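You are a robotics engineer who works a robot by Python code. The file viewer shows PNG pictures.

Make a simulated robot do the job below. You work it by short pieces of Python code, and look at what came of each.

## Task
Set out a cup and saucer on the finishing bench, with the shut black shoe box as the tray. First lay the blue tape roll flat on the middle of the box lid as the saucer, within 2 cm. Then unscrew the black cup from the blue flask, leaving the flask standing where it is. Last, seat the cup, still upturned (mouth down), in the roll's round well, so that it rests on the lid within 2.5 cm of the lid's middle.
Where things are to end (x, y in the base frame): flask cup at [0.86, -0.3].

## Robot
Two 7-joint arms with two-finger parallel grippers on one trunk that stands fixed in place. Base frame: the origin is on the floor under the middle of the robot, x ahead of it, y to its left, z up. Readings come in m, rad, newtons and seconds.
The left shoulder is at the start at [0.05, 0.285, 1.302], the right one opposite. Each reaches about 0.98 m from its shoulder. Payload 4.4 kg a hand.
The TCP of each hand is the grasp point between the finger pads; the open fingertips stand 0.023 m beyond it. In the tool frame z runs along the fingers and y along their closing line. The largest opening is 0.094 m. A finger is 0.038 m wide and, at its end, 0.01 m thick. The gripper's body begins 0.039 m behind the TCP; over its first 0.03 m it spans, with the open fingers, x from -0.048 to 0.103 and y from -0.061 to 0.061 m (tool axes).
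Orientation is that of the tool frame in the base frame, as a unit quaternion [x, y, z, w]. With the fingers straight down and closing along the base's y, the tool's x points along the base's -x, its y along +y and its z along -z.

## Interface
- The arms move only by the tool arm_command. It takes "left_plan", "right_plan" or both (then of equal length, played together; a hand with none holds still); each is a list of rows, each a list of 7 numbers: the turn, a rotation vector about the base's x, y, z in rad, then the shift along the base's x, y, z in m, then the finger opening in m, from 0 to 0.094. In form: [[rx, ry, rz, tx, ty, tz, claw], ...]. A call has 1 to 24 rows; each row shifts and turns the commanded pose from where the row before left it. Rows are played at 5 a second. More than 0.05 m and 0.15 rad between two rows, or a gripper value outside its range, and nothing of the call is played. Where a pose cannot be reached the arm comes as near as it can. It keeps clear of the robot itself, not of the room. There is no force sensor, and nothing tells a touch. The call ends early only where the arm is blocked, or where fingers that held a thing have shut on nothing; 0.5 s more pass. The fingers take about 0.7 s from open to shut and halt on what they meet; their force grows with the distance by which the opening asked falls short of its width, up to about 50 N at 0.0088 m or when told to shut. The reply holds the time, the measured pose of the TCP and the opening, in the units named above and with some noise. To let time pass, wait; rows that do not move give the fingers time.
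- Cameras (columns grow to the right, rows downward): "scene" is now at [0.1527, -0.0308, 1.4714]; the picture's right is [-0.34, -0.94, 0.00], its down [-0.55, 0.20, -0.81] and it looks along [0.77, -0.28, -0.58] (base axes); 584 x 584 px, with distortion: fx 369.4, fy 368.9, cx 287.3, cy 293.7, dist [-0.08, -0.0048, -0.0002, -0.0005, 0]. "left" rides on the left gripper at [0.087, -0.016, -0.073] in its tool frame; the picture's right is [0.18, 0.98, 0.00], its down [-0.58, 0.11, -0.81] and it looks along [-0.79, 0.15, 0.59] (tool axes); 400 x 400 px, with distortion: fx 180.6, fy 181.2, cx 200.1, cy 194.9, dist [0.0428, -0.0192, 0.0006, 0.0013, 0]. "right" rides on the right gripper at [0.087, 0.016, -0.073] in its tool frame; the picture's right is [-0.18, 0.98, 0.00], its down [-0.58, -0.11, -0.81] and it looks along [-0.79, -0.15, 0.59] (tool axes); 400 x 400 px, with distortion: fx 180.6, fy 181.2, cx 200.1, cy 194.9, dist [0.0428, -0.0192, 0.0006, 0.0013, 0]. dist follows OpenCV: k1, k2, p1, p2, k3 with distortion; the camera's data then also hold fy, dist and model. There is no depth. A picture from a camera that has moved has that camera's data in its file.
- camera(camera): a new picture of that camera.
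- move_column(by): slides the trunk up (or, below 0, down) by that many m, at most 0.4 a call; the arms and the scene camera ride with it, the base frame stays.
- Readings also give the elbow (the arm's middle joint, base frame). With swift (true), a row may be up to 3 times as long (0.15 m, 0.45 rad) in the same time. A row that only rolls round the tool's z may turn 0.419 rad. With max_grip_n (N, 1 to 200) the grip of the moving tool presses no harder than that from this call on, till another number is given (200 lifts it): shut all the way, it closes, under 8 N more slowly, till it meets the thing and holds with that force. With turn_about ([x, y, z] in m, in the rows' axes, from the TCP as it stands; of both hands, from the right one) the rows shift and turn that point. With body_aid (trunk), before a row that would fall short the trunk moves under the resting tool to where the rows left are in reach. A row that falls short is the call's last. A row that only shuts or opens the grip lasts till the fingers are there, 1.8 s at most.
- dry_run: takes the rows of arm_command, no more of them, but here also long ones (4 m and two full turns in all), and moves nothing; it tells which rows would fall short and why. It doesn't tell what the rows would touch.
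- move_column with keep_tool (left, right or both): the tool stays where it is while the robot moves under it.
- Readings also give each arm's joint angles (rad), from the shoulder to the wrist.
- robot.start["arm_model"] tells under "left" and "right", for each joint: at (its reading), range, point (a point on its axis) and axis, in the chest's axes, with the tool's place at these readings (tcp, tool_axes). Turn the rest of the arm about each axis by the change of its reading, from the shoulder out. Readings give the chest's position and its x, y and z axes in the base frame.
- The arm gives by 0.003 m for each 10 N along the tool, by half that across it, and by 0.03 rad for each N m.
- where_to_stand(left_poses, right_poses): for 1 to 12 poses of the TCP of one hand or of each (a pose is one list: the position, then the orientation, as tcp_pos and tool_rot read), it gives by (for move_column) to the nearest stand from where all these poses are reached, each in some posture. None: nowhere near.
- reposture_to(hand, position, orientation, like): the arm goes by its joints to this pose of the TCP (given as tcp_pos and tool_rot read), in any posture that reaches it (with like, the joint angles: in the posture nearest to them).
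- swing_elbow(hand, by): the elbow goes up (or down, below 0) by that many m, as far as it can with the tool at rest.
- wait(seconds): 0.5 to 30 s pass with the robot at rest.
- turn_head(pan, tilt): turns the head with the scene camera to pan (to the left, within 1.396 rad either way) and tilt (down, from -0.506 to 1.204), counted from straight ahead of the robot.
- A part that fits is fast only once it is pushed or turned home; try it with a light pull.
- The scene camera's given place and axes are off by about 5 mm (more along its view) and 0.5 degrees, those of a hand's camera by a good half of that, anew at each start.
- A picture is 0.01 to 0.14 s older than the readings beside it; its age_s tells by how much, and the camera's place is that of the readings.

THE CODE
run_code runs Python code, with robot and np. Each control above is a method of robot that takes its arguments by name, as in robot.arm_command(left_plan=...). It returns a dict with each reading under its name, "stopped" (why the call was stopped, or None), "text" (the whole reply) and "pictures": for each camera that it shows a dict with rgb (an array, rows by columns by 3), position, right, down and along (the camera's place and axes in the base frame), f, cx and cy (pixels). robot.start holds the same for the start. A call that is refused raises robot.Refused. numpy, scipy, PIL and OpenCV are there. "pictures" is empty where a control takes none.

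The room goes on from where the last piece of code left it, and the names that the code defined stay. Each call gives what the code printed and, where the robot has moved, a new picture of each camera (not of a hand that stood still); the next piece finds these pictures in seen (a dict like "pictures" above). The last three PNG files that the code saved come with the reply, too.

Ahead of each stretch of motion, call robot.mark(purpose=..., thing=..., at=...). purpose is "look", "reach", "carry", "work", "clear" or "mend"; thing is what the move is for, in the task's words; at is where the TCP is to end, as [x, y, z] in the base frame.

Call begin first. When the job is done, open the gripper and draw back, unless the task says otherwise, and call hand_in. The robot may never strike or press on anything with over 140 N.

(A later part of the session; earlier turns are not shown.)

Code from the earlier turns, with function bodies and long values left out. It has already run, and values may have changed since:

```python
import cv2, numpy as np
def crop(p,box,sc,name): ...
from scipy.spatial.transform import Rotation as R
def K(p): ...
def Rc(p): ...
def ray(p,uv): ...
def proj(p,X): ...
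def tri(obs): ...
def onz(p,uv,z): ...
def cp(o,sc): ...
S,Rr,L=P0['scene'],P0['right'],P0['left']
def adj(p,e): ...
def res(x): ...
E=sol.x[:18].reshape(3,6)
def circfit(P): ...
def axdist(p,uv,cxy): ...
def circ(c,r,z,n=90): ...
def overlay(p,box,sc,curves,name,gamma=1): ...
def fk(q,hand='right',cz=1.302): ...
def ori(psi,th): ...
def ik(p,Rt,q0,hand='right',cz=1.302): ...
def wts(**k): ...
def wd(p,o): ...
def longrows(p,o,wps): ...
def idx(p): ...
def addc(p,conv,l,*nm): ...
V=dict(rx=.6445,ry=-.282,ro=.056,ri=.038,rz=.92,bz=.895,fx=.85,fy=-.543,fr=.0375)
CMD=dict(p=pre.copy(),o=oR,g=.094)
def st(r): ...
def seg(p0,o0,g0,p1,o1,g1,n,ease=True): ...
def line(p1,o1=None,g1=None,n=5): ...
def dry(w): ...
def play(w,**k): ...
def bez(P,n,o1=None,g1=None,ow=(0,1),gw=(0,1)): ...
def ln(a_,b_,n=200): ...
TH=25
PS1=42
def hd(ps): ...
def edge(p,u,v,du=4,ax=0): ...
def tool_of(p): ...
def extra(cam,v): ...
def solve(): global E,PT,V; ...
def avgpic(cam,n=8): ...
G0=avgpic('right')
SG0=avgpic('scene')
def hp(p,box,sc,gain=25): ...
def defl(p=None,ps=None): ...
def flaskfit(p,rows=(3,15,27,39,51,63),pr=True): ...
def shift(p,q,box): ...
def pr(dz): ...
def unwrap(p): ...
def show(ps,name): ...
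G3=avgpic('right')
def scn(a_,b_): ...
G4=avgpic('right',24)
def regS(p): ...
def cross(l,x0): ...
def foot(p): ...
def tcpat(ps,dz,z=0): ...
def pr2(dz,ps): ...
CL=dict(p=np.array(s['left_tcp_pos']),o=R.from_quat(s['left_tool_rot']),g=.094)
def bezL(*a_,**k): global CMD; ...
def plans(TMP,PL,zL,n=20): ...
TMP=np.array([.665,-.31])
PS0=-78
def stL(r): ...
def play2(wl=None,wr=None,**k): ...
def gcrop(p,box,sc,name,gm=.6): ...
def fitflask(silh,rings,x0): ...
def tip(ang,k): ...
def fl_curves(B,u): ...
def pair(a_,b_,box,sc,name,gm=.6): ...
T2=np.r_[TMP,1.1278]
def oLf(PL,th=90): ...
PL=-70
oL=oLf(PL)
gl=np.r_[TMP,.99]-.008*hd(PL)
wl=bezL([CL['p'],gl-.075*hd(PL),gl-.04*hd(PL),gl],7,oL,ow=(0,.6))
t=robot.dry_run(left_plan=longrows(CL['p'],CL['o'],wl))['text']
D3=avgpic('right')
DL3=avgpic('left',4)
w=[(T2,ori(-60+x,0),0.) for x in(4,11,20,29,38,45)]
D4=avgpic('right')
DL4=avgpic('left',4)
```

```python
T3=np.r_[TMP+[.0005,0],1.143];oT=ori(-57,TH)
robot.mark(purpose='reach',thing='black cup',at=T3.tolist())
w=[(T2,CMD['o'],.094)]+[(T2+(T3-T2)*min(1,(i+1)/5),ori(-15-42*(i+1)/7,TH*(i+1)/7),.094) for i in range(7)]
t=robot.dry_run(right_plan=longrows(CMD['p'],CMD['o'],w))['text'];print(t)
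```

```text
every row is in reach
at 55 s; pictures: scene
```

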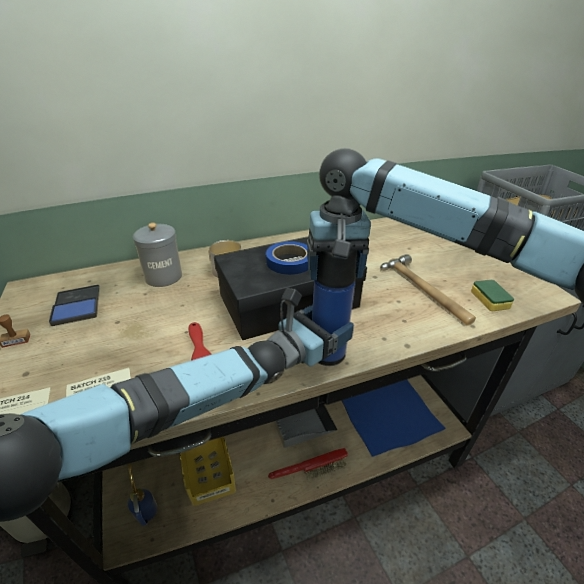

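```python
SD4=avgpic('scene',4)
gcrop(SD4,(265,275,335,345),10,'a.png');gcrop(D4,(280,0,400,110),7,'b.png')
```

```text
at 55 s; pictures: a.png, b.png
```

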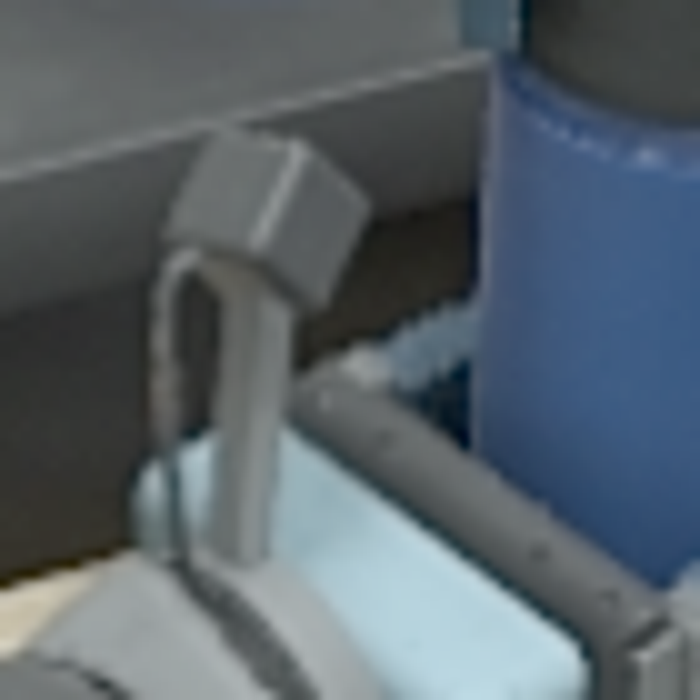

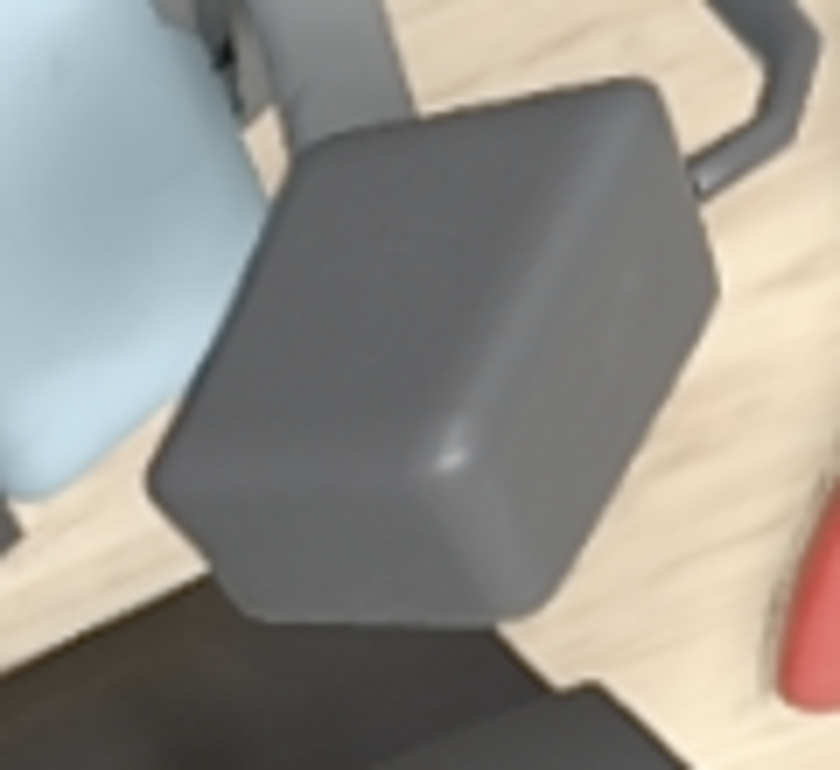

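```python
r=play2(None,w+[(T3,oT,0.)],max_grip_n=200)
assert r['stopped'] is None and r['right_gripper_width']>.07
back=gl-.13*hd(PL)+[-.03,0,.0];park=np.array([.50,.02,1.12])
wl=[(gl,oL,.094)];CL['g']=.094
wl+=bezL([gl,gl-.09*hd(PL),back+[-.02,.06,0],park],11,oLf(-55,80),ow=(.3,1))
t=robot.dry_run(left_plan=longrows(CL['p'],CL['o'],wl))['text'];print(t);assert t.startswith('every')
robot.mark(purpose='clear',thing='blue flask',at=park.tolist())
r=play2(wl)
K0=avgpic('right',4);defl(K0)
HOME=np.array([.8497,-.5392])
robot.mark(purpose='carry',thing='blue flask',at=[.85,-.539,1.143])
r=play(line(T3+[0,0,.03],n=3))
K1=avgpic('right',4);defl(K1)
pair(K0,K1,(100,0,300,240),3,'a.png')
```

```text
L stop None tcp [0.6633, -0.3044, 0.9892] err mm [ 1.0362 -1.9175 -0.8   ] rot err [-0.0016 -0.0023 -0.0013] w 0.073 q [1.152, -0.227, -1.784, 0.78, -2.145, -0.386, 0.326] [0.417, 0.1707, 1.1346]
t 58.7 stop None tcp [0.6671, -0.3098, 1.1419] err mm [ 1.6  0.2 -1.1] rot err [ 0.0038  0.0007 -0.0017] w 0.0725 q [1.344, 0.735, -1.288, 1.672, 0.99, -1.836, 1.812] chest 1.3022
every row is in reach
L stop None tcp [0.5009, 0.0188, 1.1187] err mm [ 0.9 -1.2 -1.3] rot err [-0.0014 -0.0029 -0.0012] w 0.0941 q [0.408, 0.421, -0.731, 2.187, -2.559, 0.726, 0.094] [0.2153, 0.4423, 0.953]
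t 62.1 stop None tcp [0.6671, -0.31, 1.1415] err mm [ 1.6  0.  -1.5] rot err [ 0.0038  0.0007 -0.0017] w 0.0725 q [1.344, 0.735, -1.286, 1.672, 0.99, -1.838, 1.812] chest 1.3025
tool [ 0.6647 -0.3103  1.1427] d base mm [-0.7512 -0.3028 -0.3271] d tool mm [ 0.2789 -0.795   0.2309] rot base [ 0.0026 -0.0017 -0.0013] rot tool [-0.002   0.0013  0.0024]
t 63.1 stop None tcp [0.6656, -0.3097, 1.1726] err mm [ 0.1  0.3 -0.4] rot err [ 0.0028 -0.0011 -0.0015] w 0.0725 q [1.414, 0.737, -1.311, 1.67, 1.042, -1.859, 1.812] chest 1.3029
tool [ 0.6657 -0.3093  1.1731] d base mm [0.2132 0.6586 0.1404] d tool mm [ 0.336   0.5375 -0.3116] rot base [ 0.0018 -0.0014 -0.0016] rot tool [-0.0013  0.0008  0.0023]
at 63 s; pictures: scene, right, left, a.png
```

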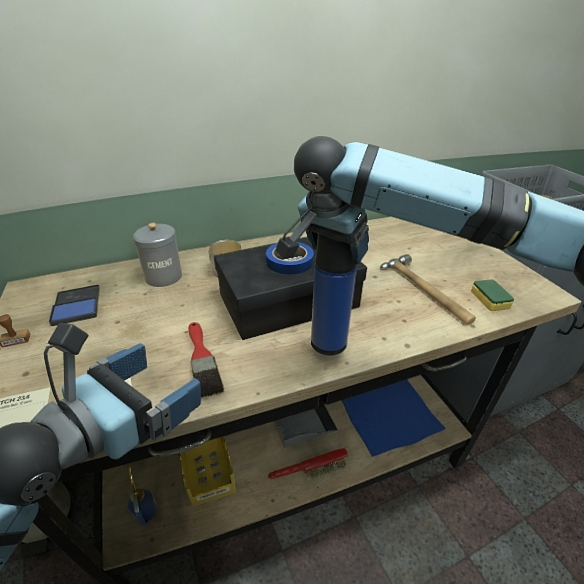

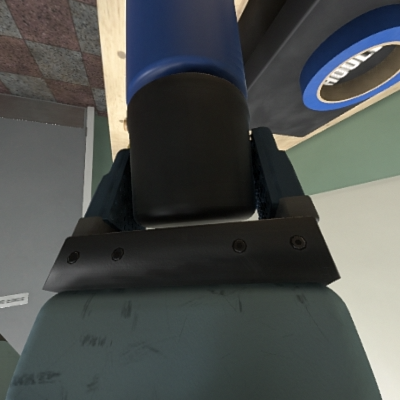

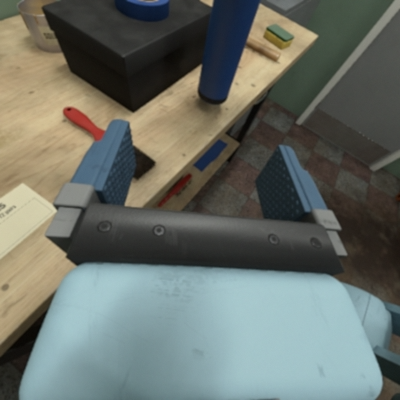

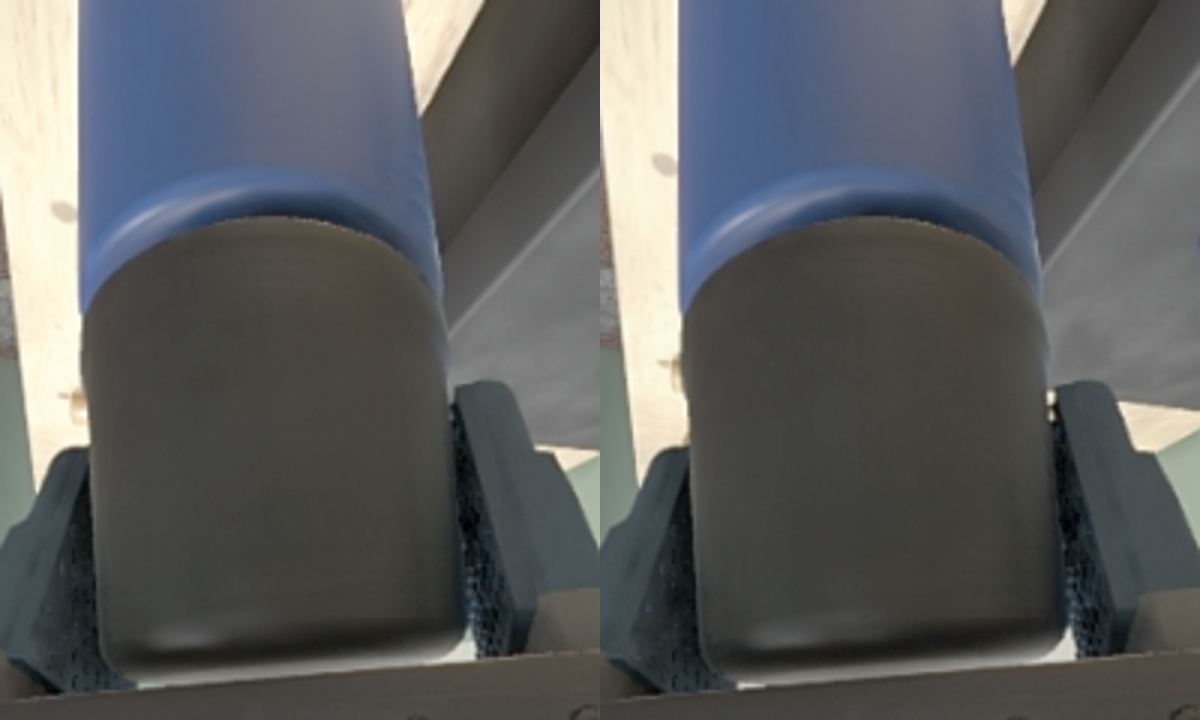

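```python
AX=np.r_[HOME,1.143];e_=AX+.001*hd(PS0);p0=CMD['p']
w=bez([p0,[.667,-.44,1.175],[.675,-.535,1.175],[.74,-.55,1.175],e_+[-.03,-.002,.032],e_+[0,0,.028],e_],18,ori(PS0,TH),ow=(.05,.9))
robot.mark(purpose='carry',thing='blue flask',at=e_.tolist())
r=play(w)
K2=avgpic('right');defl(K2);SK2=avgpic('scene')
def regS(p):
    A=np.asarray(SG0['rgb'],np.float32).mean(2);B=np.asarray(p['rgb'],np.float32).mean(2)
    m=np.zeros(A.shape,np.uint8);m[345:470,230:530]=1;m[230:300,20:205]=1;m[255:345,408:520]=1
    hpf=lambda x:cv2.GaussianBlur(x,(0,0),.8)-cv2.GaussianBlur(x,(0,0),4)
    cc,W=cv2.findTransformECC(hpf(A),hpf(B),np.eye(2,3,dtype=np.float32),cv2.MOTION_AFFINE,(3,200,1e-7),m,1)
    q=dict(SG0);q['rgb']=cv2.warpAffine(np.asarray(p['rgb'],np.float32),W,(584,584),flags=cv2.INTER_CUBIC|cv2.WARP_INVERSE_MAP);return q
print(foot(S),foot(SK2));show([G0,K2],'a.png')
```

```text
t 67.7 stop None tcp [0.852, -0.5402, 1.1436] err mm [ 2.0921 -0.0219  0.6   ] rot err [ 0.002  -0.001   0.0013] w 0.0725 q [1.497, 0.452, -1.312, 0.457, 0.915, -1.513, 1.358] chest 1.3023
tool [ 0.8503 -0.5398  1.1422] d base mm [ 0.4104  0.3819 -0.8365] d tool mm [0.6148 0.4809 0.6363] rot base [ 0.001  -0.0025  0.0047] rot tool [-0.0044  0.0005 -0.0031]
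[389.866  294.519  399.6841 368.5167] [389.3043 294.4401 398.7916 367.6724]
[(np.float64(1.09305), np.float64(-1.26)), (np.float64(1.09851), np.float64(-3.09))]
[(np.float64(1.09571), np.float64(-1.16)), (np.float64(1.10159), np.float64(-2.82))]
at 68 s; pictures: scene, right, a.png
```

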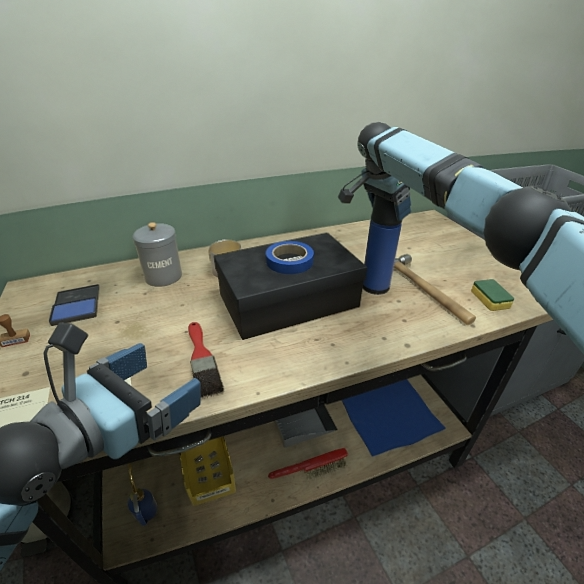

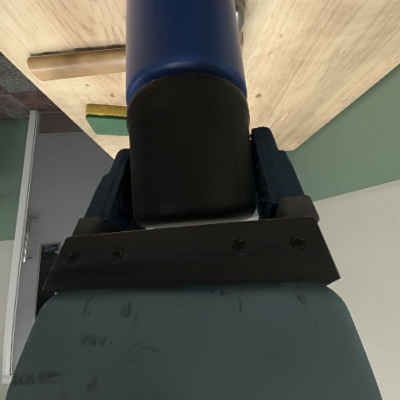

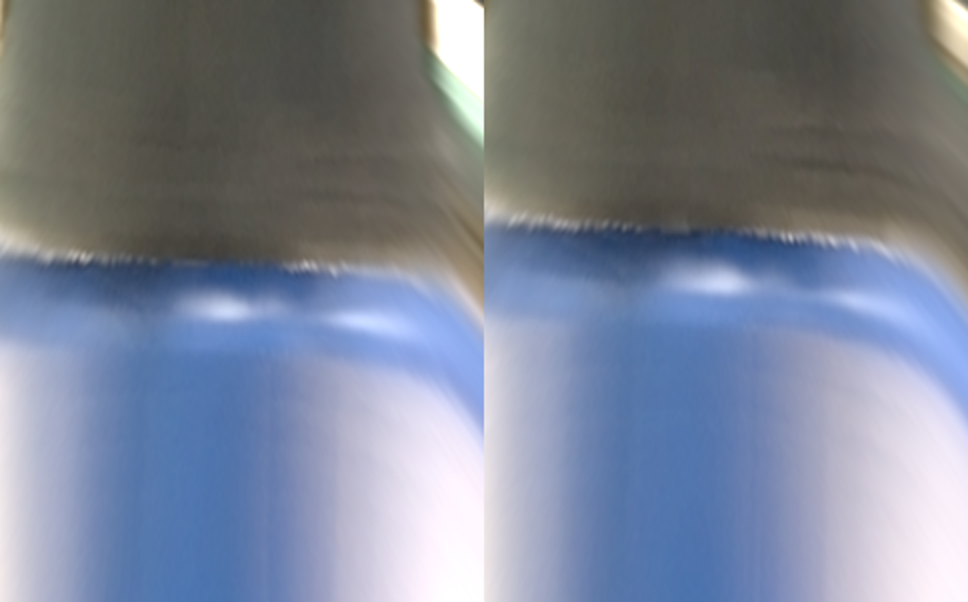

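```python
robot.mark(purpose='work',thing='black cup',at=AX.tolist())
w=[(tcpat(PS0,.008),ori(PS0,TH),0.)]+[(tcpat(PS0+x,.008,x/360*.0036),ori(PS0+x,TH),0.) for x in(4,12,20,28,36,44,52,60)]
r=play(w)
K3=avgpic('right');defl(K3);SK3=avgpic('scene');print(foot(SK3));show([G3,K3],'a.png')
```

```text
t 69.9 stop None tcp [0.8522, -0.5401, 1.1416] err mm [-0.6941  0.1396  6.    ] rot err [ 0.0028  0.0034 -0.002 ] w 0.0725 q [1.422, 0.667, -1.23, 0.775, 1.143, -1.26, 0.412] chest 1.302
tool [ 0.8519 -0.5372  1.1423] d base mm [-1.0246  3.0733  6.6836] d tool mm [-1.0808  2.6063 -6.8706] rot base [ 0.0024  0.0005 -0.0014] rot tool [-0.0013  0.0012  0.0022]
[389.8744 294.5252 399.5652 368.459 ]
[(np.float64(1.09336), np.float64(-1.42)), (np.float64(1.0981), np.float64(-3.27))]
[(np.float64(1.09569), np.float64(-1.43)), (np.float64(1.10133), np.float64(-3.03))]
at 70 s; pictures: scene, right, a.png
```

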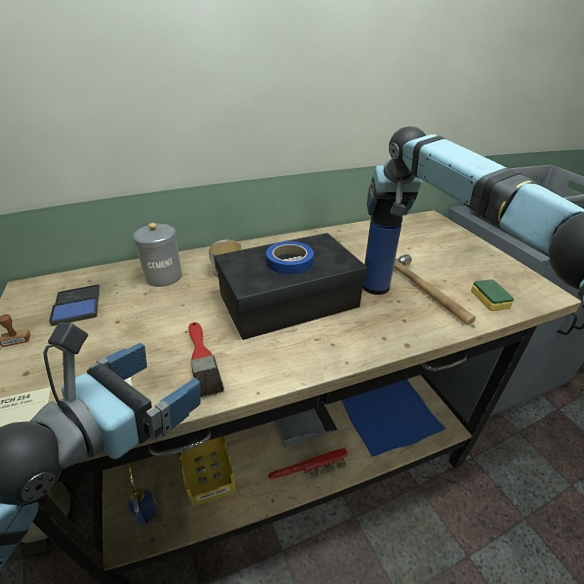

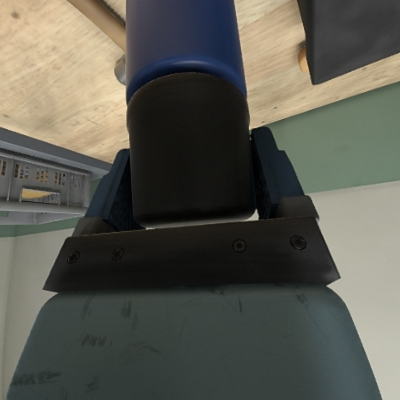

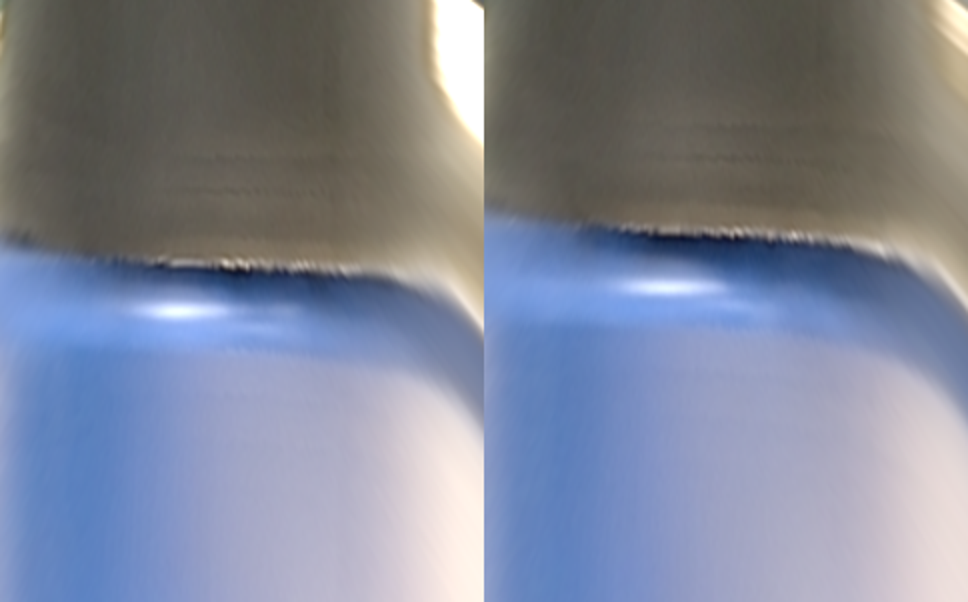

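```python
PIT=.0031
w=[(tcpat(PS0+x,dz,x/360*PIT),ori(PS0+x,TH),0.) for x,dz in zip((67,75,83,91,99,107,114,120,120),(.008,)*7+(.006,0))]
r=play(w)
K4=avgpic('right');defl(K4);show([G4,K4],'a.png')
def swingback(z1):
    global AX
    p0=CMD['p'];z0=p0[2];AX=np.r_[AX[:2],z1]
    robot.mark(purpose='reach',thing='black cup',at=AX.tolist())
    w=[(p0,CMD['o'],.094)]+[(tcpat(ps,0,(z0-z1)*(1-(i+1)/15)),ori(ps,TH),.094) for i,ps in enumerate(np.linspace(PS1,PS0,16)[1:])]
    return play(w+[(w[-1][0],w[-1][1],0.)])
def stroke(dz=.007):
    robot.mark(purpose='work',thing='black cup',at=AX.tolist())
    w=[(tcpat(PS0,dz),ori(PS0,TH),0.)]+[(tcpat(PS0+x,dz,x/360*PIT),ori(PS0+x,TH),0.) for x in np.linspace(8,120,15)]
    return play(w+[(tcpat(PS1,0,PIT/3),ori(PS1,TH),0.)])
r=swingback(1.1555)
K5=avgpic('right');defl(K5);SK5=avgpic('scene');print(foot(SK5))
```

```text
t 72.2 stop None tcp [0.8509, -0.5376, 1.1428] err mm [ 0.4569  0.9309 -1.2333] rot err [ 0.0007  0.0028 -0.0035] w 0.0725 q [1.44, 0.583, -1.073, 0.469, 1.482, -1.386, -0.906] chest 1.3028
tool [ 0.8496 -0.5381  1.1459] d base mm [-0.8351  0.4012  1.8423] d tool mm [-0.4595  0.857  -1.8185] rot base [ 0.0023  0.0024 -0.004 ] rot tool [-0.0013  0.0003  0.005 ]
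[(np.float64(1.09303), np.float64(-0.44)), (np.float64(1.09829), np.float64(-3.53))]
[(np.float64(1.09467), np.float64(-0.4)), (np.float64(1.10151), np.float64(-3.16))]
t 77.9 stop None tcp [0.8507, -0.5393, 1.1568] err mm [0.7921 0.8781 1.3   ] rot err [-0.0021  0.0018 -0.004 ] w 0.0712 q [1.524, 0.447, -1.344, 0.445, 0.937, -1.525, 1.353] chest 1.3015
tool [ 0.8498 -0.5407  1.1565] d base mm [-0.1208 -0.5249  1.0074] d tool mm [-0.8683 -0.2273 -0.7066] rot base [-0.0041 -0.0006 -0.0032] rot tool [ 0.0016 -0.0041  0.0027]
[390.4196 294.5197 400.1899 369.1481]
at 78 s; pictures: scene, right, a.png
```

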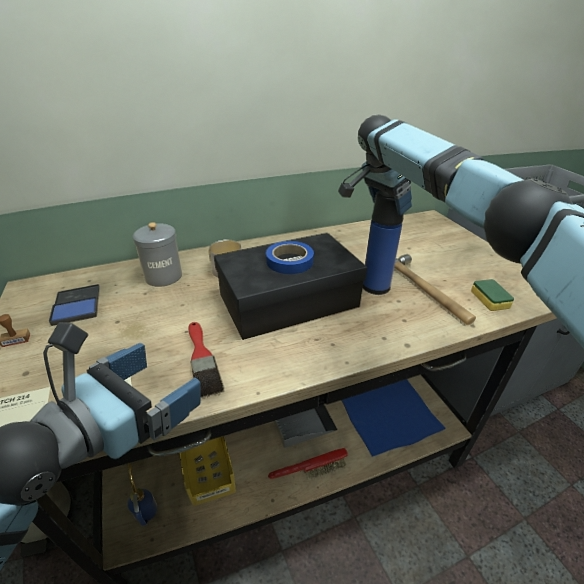

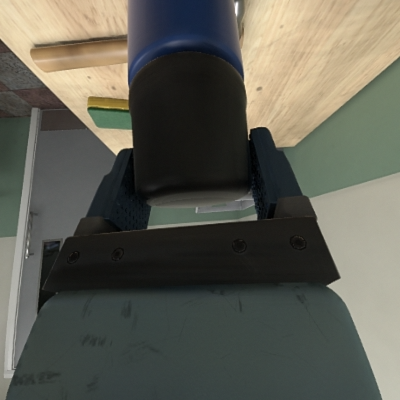

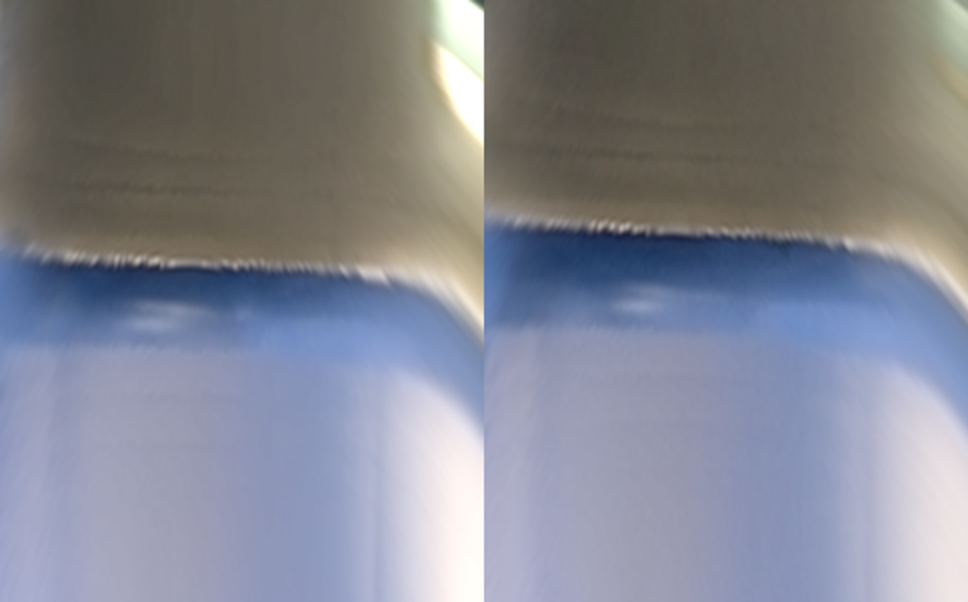

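```python
r=stroke()
K6=avgpic('right');defl(K6)
r=play(line(CMD['p']+[0,0,.004],n=1))
K7=avgpic('right');defl(K7);SK7=avgpic('scene');print(foot(SK7))
show([K4,K6,K7],'a.png')
```

```text
t 81.9 stop None tcp [0.8513, -0.5368, 1.1579] err mm [0.8569 1.7309 1.3667] rot err [ 0.0051 -0.0069  0.003 ] w 0.0712 q [1.461, 0.586, -1.094, 0.468, 1.508, -1.393, -0.909] chest 1.3024
tool [ 0.8505 -0.536   1.1576] d base mm [0.0223 2.5108 1.0169] d tool mm [-1.9674  1.851  -0.2046] rot base [ 0.0101 -0.0072  0.0045] rot tool [-0.0044 -0.0121 -0.0029]
t 82.5 stop None tcp [0.8511, -0.5387, 1.1598] err mm [ 0.6569 -0.1691 -0.7333] rot err [0.0004 0.0001 0.0026] w 0.0712 q [1.47, 0.581, -1.098, 0.457, 1.501, -1.401, -0.911] chest 1.3025
tool [ 0.8504 -0.5387  1.1605] d base mm [-0.0516 -0.1555 -0.012 ] d tool mm [ 0.1341 -0.081  -0.0493] rot base [ 0.0005 -0.0003  0.0024] rot tool [-0.0011 -0.0006 -0.0021]
[389.7441 293.6121 399.1859 368.1768]
[(np.float64(1.09467), np.float64(-0.4)), (np.float64(1.10151), np.float64(-3.16))]
[(np.float64(1.08304), np.float64(-0.3)), (np.float64(1.09018), np.float64(-3.53))]
[(np.float64(1.08301), np.float64(-0.42)), (np.float64(1.09016), np.float64(-3.6))]
at 82 s; pictures: scene, right, a.png
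```

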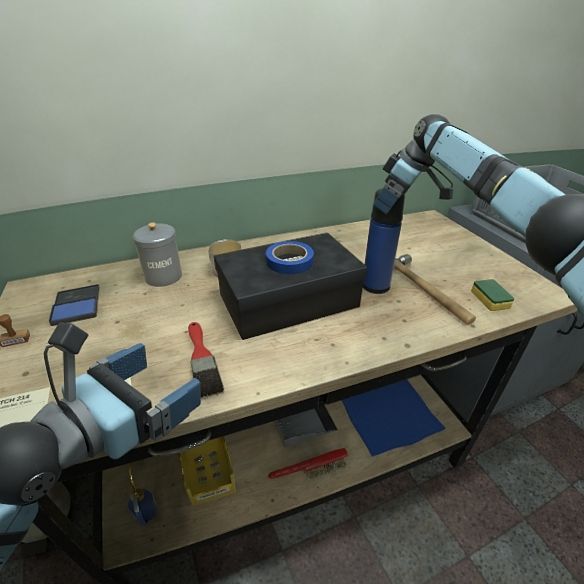

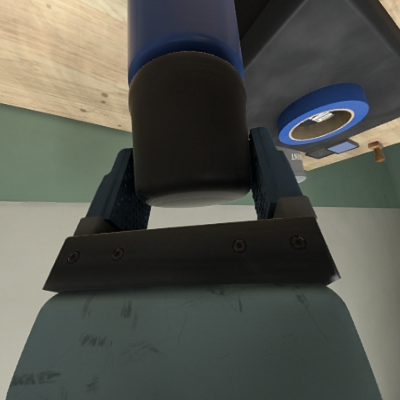

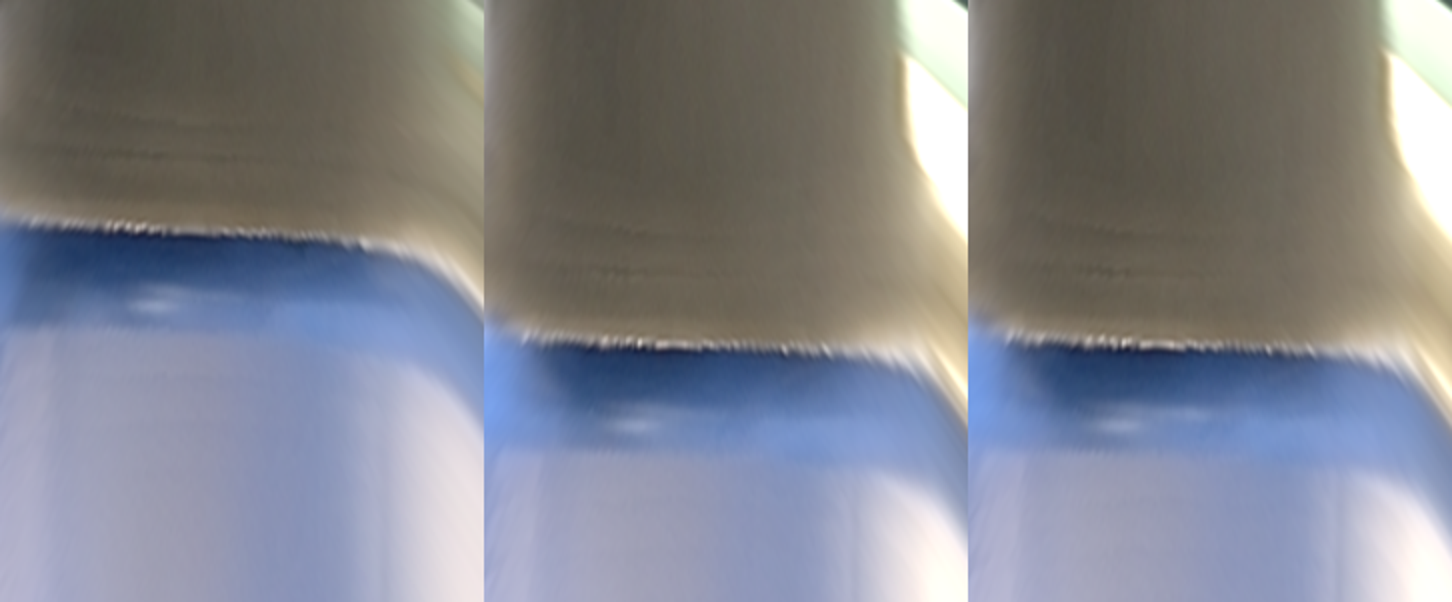

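```python
r=play(line(CMD['p']-[0,0,.0035],n=1))
AX[:2]=[.8503,-.5385]
r=swingback(1.1565)
K8=avgpic('right',4);defl(K8);print(foot(avgpic('scene',4)))
r=stroke()
K9=avgpic('right');defl(K9);print(foot(avgpic('scene',4)))
r=play(line(CMD['p']+[0,0,.004],n=1))
K10=avgpic('right');defl(K10);SK10=avgpic('scene');print(foot(SK10))
show([K7,K9,K10],'a.png')
```

```text
t 82.9 stop None tcp [0.8508, -0.5381, 1.1584] err mm [0.3569 0.4309 1.3667] rot err [0.0004 0.0001 0.0026] w 0.0712 q [1.466, 0.579, -1.096, 0.452, 1.501, -1.396, -0.916] chest 1.3026
t 88.1 stop None tcp [0.8504, -0.5383, 1.1588] err mm [-0.1079  1.1781  2.3   ] rot err [-0.0005 -0.0034  0.0046] w 0.0725 q [1.515, 0.449, -1.304, 0.454, 0.906, -1.529, 1.347] chest 1.3028
tool [ 0.8505 -0.5388  1.1576] d base mm [0.0298 0.6697 1.0891] d tool mm [ 0.1278  0.1684 -1.2613] rot base [ 0.0011 -0.0076  0.0036] rot tool [-0.0084 -0.0005 -0.    ]
[389.8879 294.3261 399.6167 368.5073]
t 92.0 stop None tcp [0.8517, -0.5372, 1.16] err mm [0.6569 0.6309 2.4667] rot err [ 0.0076 -0.0013  0.0016] w 0.0725 q [1.466, 0.574, -1.08, 0.443, 1.494, -1.401, -0.918] chest 1.3022
tool [ 0.8509 -0.5373  1.1591] d base mm [-0.1163  0.4905  1.5851] d tool mm [-0.889   0.4423 -1.3344] rot base [ 0.0095 -0.0019  0.0012] rot tool [-0.0057 -0.0078  0.0014]
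[388.2435 293.7467 398.1411 367.1349]
t 92.8 stop None tcp [0.8523, -0.5384, 1.163] err mm [ 1.2569 -0.5691  1.4667] rot err [ 0.0028  0.0015 -0.0014] w 0.0725 q [1.473, 0.572, -1.084, 0.447, 1.487, -1.408, -0.913] chest 1.3026
tool [ 0.8516 -0.5364  1.164 ] d base mm [0.5083 1.4229 2.4284] d tool mm [-2.2315  0.7173 -1.6389] rot base [ 0.0046 -0.0002 -0.0002] rot tool [-0.0029 -0.0033  0.0016]
[388.9008 293.3007 398.2289 367.223 ]
[(np.float64(1.08301), np.float64(-0.42)), (np.float64(1.09016), np.float64(-3.6))]
[(np.float64(1.08733), np.float64(-0.49)), (np.float64(1.09038), np.float64(-3.51))]
[(np.float64(1.08215), np.float64(-0.23)), (np.float64(1.08712), np.float64(-0.5)), (np.float64(1.09038), np.float64(-3.57))]
at 93 s; pictures: scene, a.png
```

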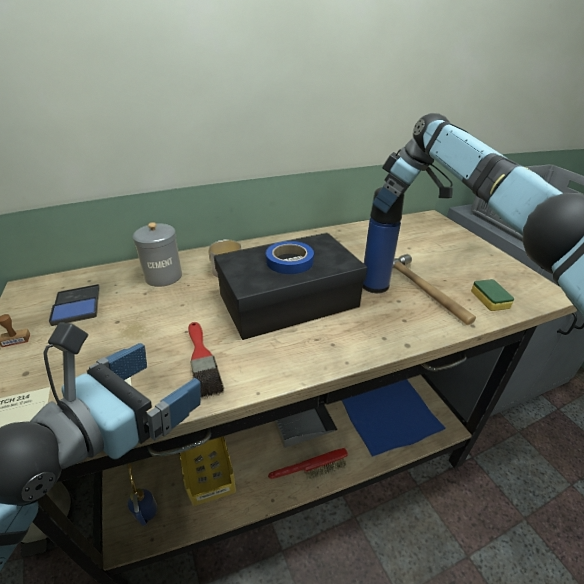

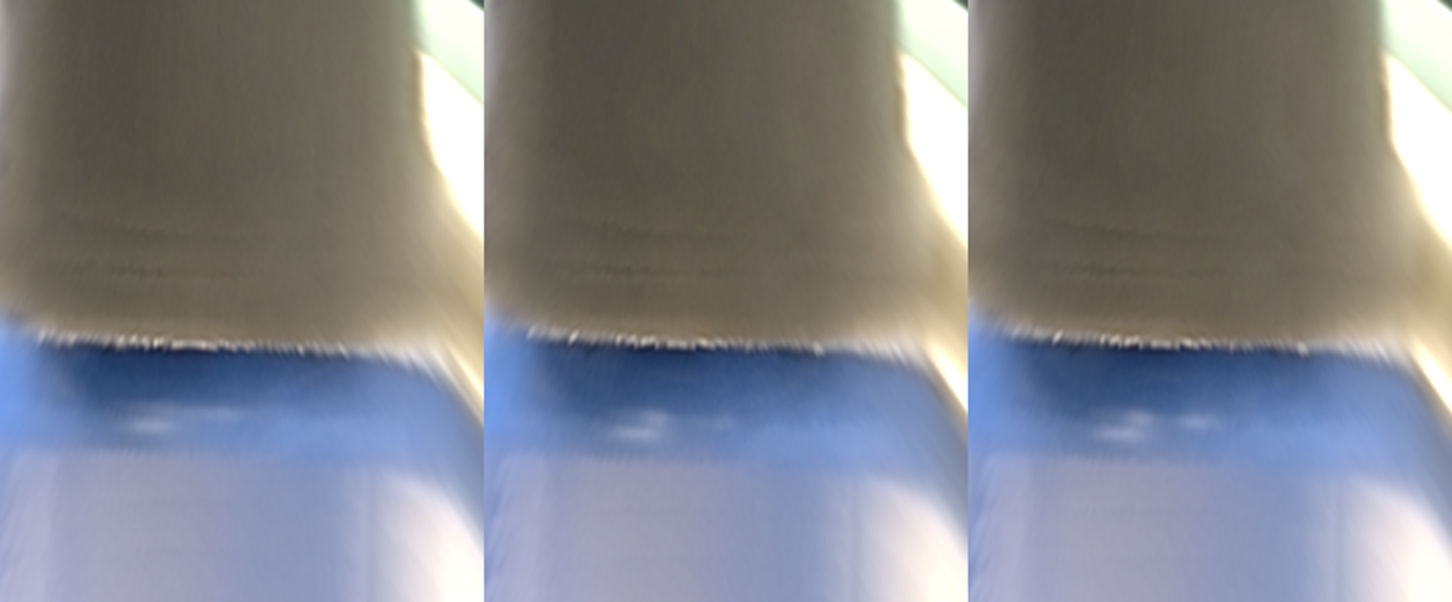

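```python
r=play(line(CMD['p']+[-.0024,-.0026,-.004],n=1))
AX[:2]=[.8497,-.540]
def tcpat(ps,dz,z=0): return AX+pr2(dz,ps)+[0,0,z]
r=swingback(1.157)
K11=avgpic('right',4);defl(K11);print(foot(avgpic('scene',4)))
r=stroke()
K12=avgpic('right');defl(K12);print(foot(avgpic('scene',4)))
show([K9,K10,K12],'a.png');show([K5,K8,K11],'b.png')
```

```text
t 93.3 stop None tcp [0.8497, -0.541, 1.1599] err mm [ 1.0569 -0.5691  2.3667] rot err [ 0.0069 -0.0037 -0.0007] w 0.0725 q [1.459, 0.59, -1.077, 0.471, 1.491, -1.403, -0.908] chest 1.3027
t 98.5 stop None tcp [0.8497, -0.5392, 1.16] err mm [0.  0.8 3. ] rot err [-0.0022 -0.0006 -0.0018] w 0.0725 q [1.52, 0.45, -1.319, 0.457, 0.918, -1.534, 1.353] chest 1.3027
tool [ 0.8495 -0.5382  1.159 ] d base mm [-0.2483  1.8228  2.0084] d tool mm [ 0.8139  0.1361 -2.5955] rot base [-0.0039 -0.0027 -0.0004] rot tool [-0.0015 -0.0044  0.0011]
[389.9639 294.3109 399.98   368.8843]
t 102.5 stop None tcp [0.851, -0.54, 1.1607] err mm [1.3    0.     2.6667] rot err [-0.0012 -0.0043 -0.0029] w 0.0725 q [1.464, 0.59, -1.096, 0.473, 1.499, -1.398, -0.904] chest 1.3027
tool [ 0.8506 -0.5397  1.161 ] d base mm [0.9112 0.3239 2.9726] d tool mm [-2.0664 -0.369  -2.3163] rot base [ 0.0012 -0.0041 -0.0009] rot tool [ 0.0021 -0.0038  0.    ]
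[389.7801 294.1995 399.5826 368.4555]
[(np.float64(1.08733), np.float64(-0.49)), (np.float64(1.09038), np.float64(-3.51))]
[(np.float64(1.08215), np.float64(-0.23)), (np.float64(1.08712), np.float64(-0.5)), (np.float64(1.09038), np.float64(-3.57))]
[(np.float64(1.08094), np.float64(-0.21)), (np.float64(1.0902), np.float64(-3.58))]
[(np.float64(1.08395), np.float64(-1.27)), (np.float64(1.09041), np.float64(-3.37))]
[(np.float64(1.08339), np.float64(-1.18)), (np.float64(1.0906), np.float64(-3.56))]
[(np.float64(1.08203), np.float64(-0.96)), (np.float64(1.09047), np.float64(-3.55))]
at 103 s; pictures: scene, a.png, b.png
```

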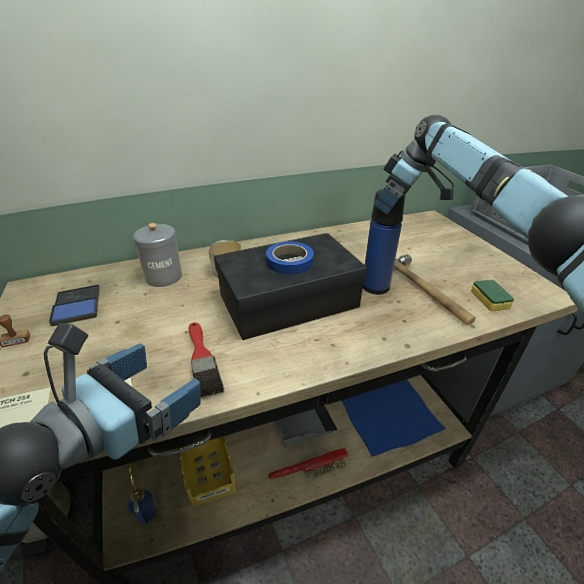

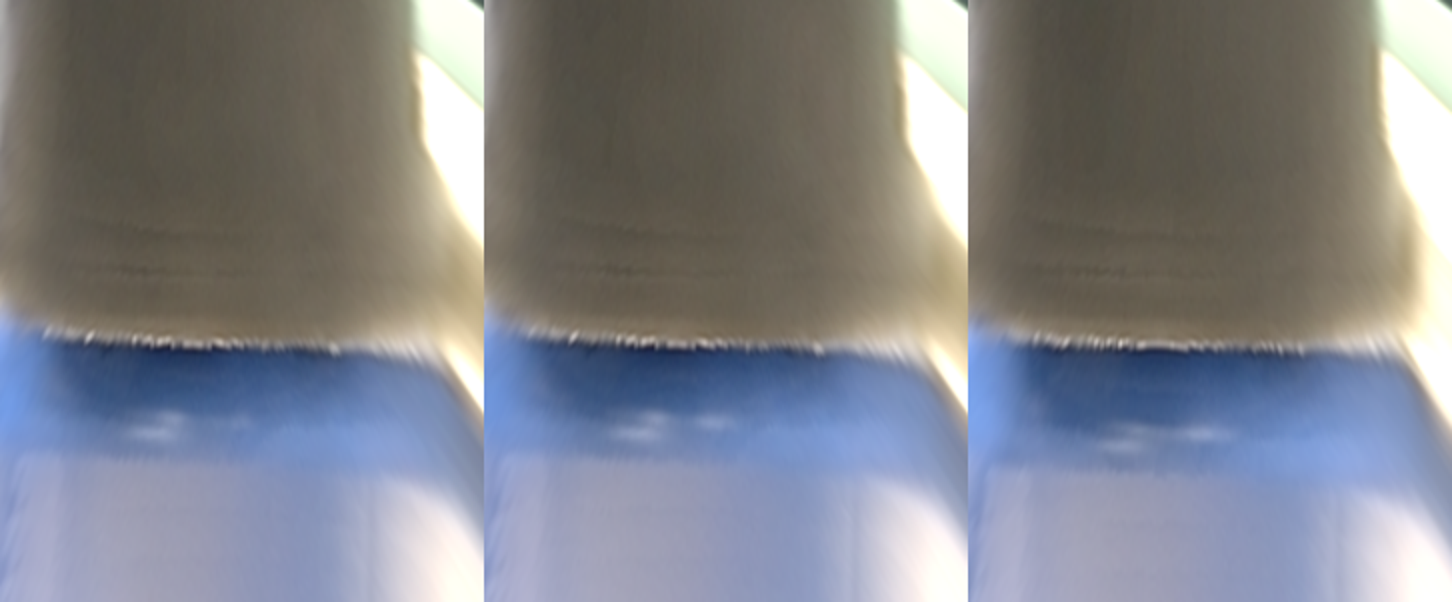

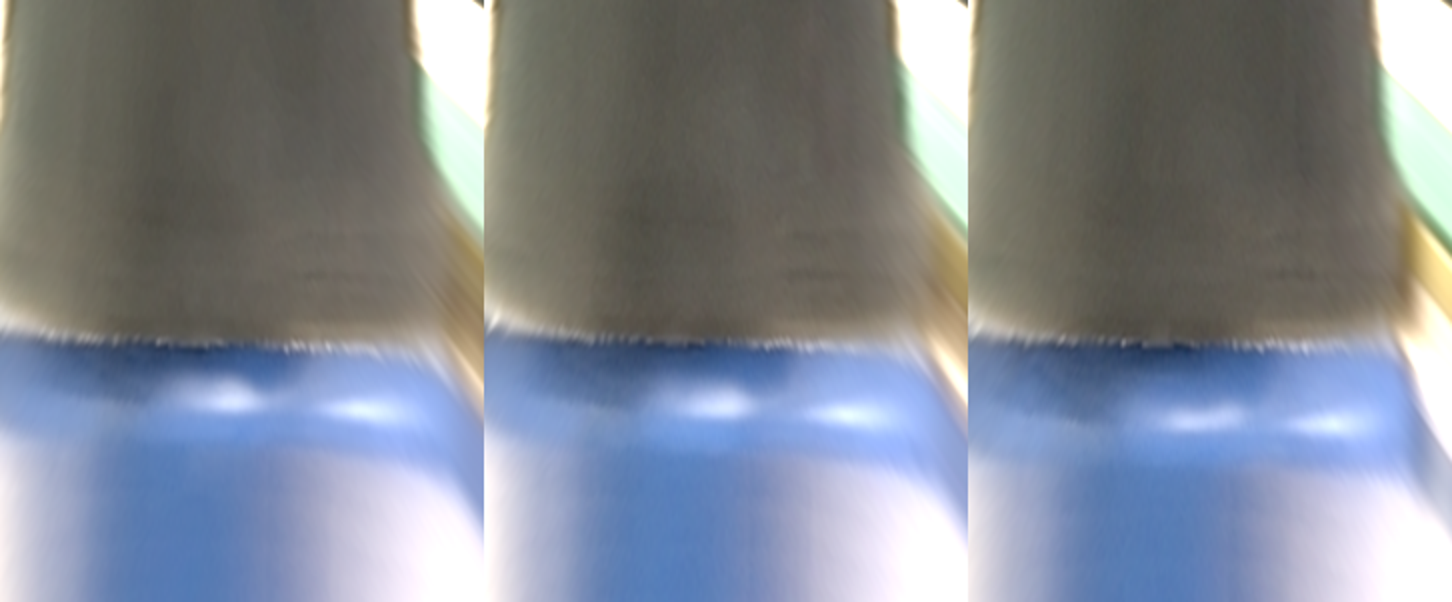

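```python
r=play(line(CMD['p']+[0,0,.007],n=2))
K13=avgpic('right');defl(K13);SK13=avgpic('scene');print(foot(SK13))
show([K12,K13],'a.png');pair(K12,K13,(110,0,270,120),4,'b.png')
```

```text
t 103.3 stop None tcp [0.8502, -0.5408, 1.1678] err mm [ 0.5    -0.8     2.7667] rot err [-0.0011 -0.0047 -0.0022] w 0.0725 q [1.475, 0.586, -1.094, 0.466, 1.496, -1.407, -0.906] chest 1.3027
tool [ 0.85   -0.5398  1.1688] d base mm [0.2814 0.2144 3.7408] d tool mm [-1.9005 -0.0289 -3.2413] rot base [ 0.0012 -0.0048  0.    ] rot tool [ 0.0021 -0.0044 -0.001 ]
[389.8166 294.1666 399.6326 368.5496]
[(np.float64(1.08094), np.float64(-0.21)), (np.float64(1.0902), np.float64(-3.58))]
[(np.float64(1.07386), np.float64(-0.28)), (np.float64(1.08544), np.float64(-0.42)), (np.float64(1.09029), np.float64(-3.55))]
at 103 s; pictures: scene, right, a.png, b.png
```

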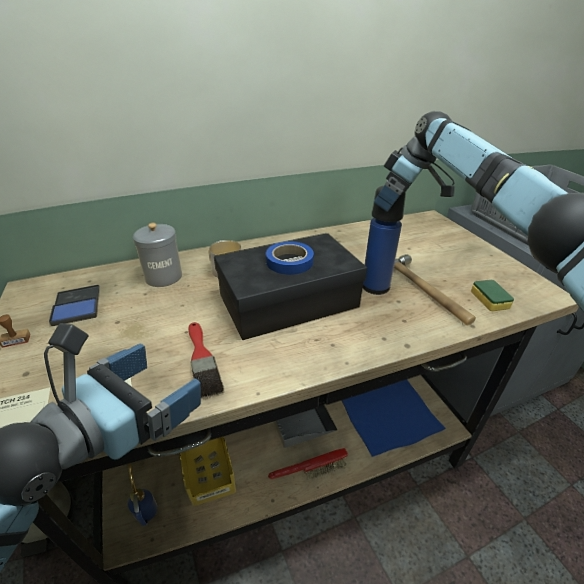

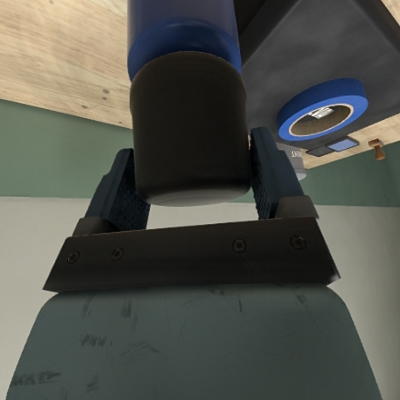

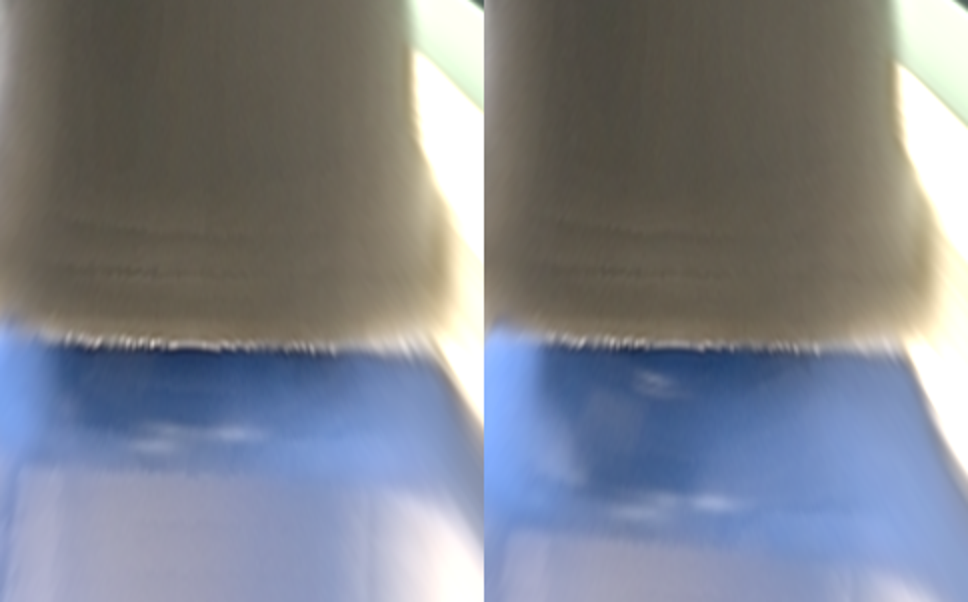

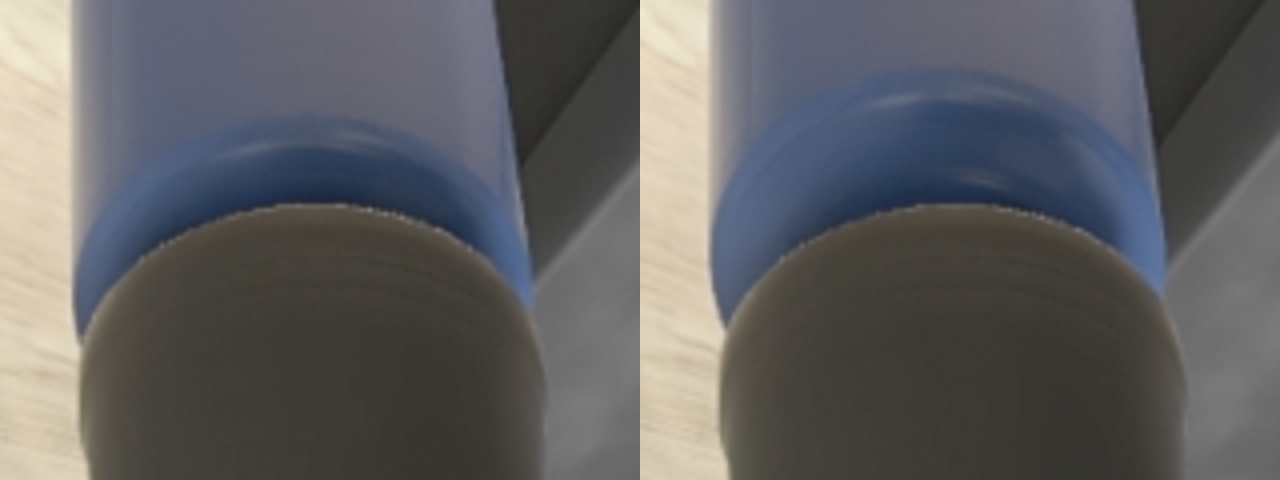

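```python
up=CMD['p']+[0,0,.065];over=np.array([.870,-.299,1.122])
dry(line(up,n=3)+[(over+[0,0,.1],CMD['o'],0.),(over,CMD['o'],0.),(over-[0,0,.055],CMD['o'],0.)])
robot.mark(purpose='carry',thing='black cup',at=[.87,-.299,1.073])
r=play(line(up,n=6))
U0=avgpic('right',4);SU0=avgpic('scene',4);print(foot(SU0))
gcrop(SU0,(350,140,430,300),5,'a.png')
```

```text
every row is in reach
t 104.9 stop None tcp [0.8497, -0.5396, 1.2325] err mm [0.     0.4    2.4667] rot err [ 0.0007 -0.004  -0.0018] w 0.0725 q [1.569, 0.564, -1.08, 0.419, 1.463, -1.489, -0.902] chest 1.3027
[389.7568 294.2187 399.6163 368.5113]
at 105 s; pictures: scene, right, a.png
```

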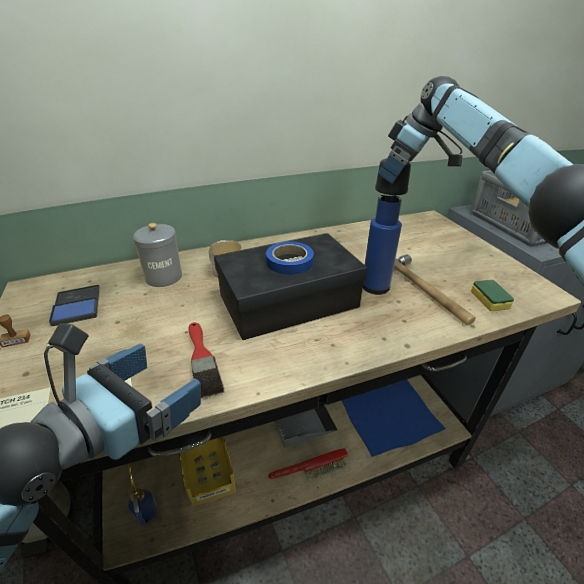

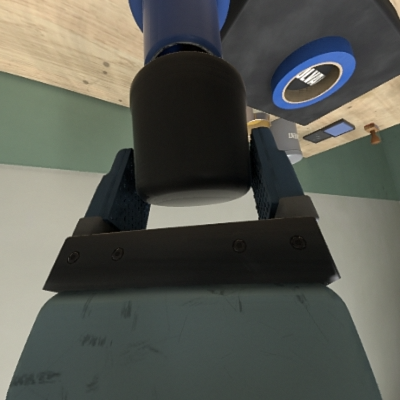

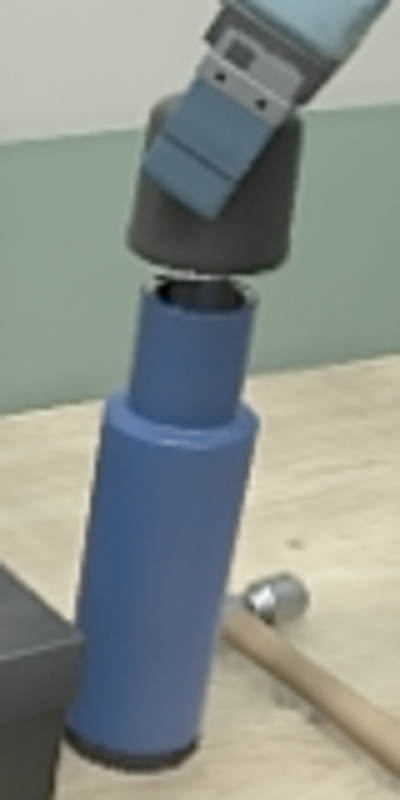

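```python
gcrop(SU0,(370,180,415,210),20,'a.png',.5)
RC=np.array([.870,-.299])
cs=[circ(RC,V['ro'],1.042),circ(RC,V['ri'],1.042),circ(RC,V['ro'],1.017)]
overlay(adj(U0,E[1]),(130,20,370,120),5,cs,'b.png',.55)
overlay(adj(SU0,E[0]),(255,230,325,285),12,cs,'c.png',.7)
```

```text
at 105 s; pictures: a.png, b.png, c.png
```

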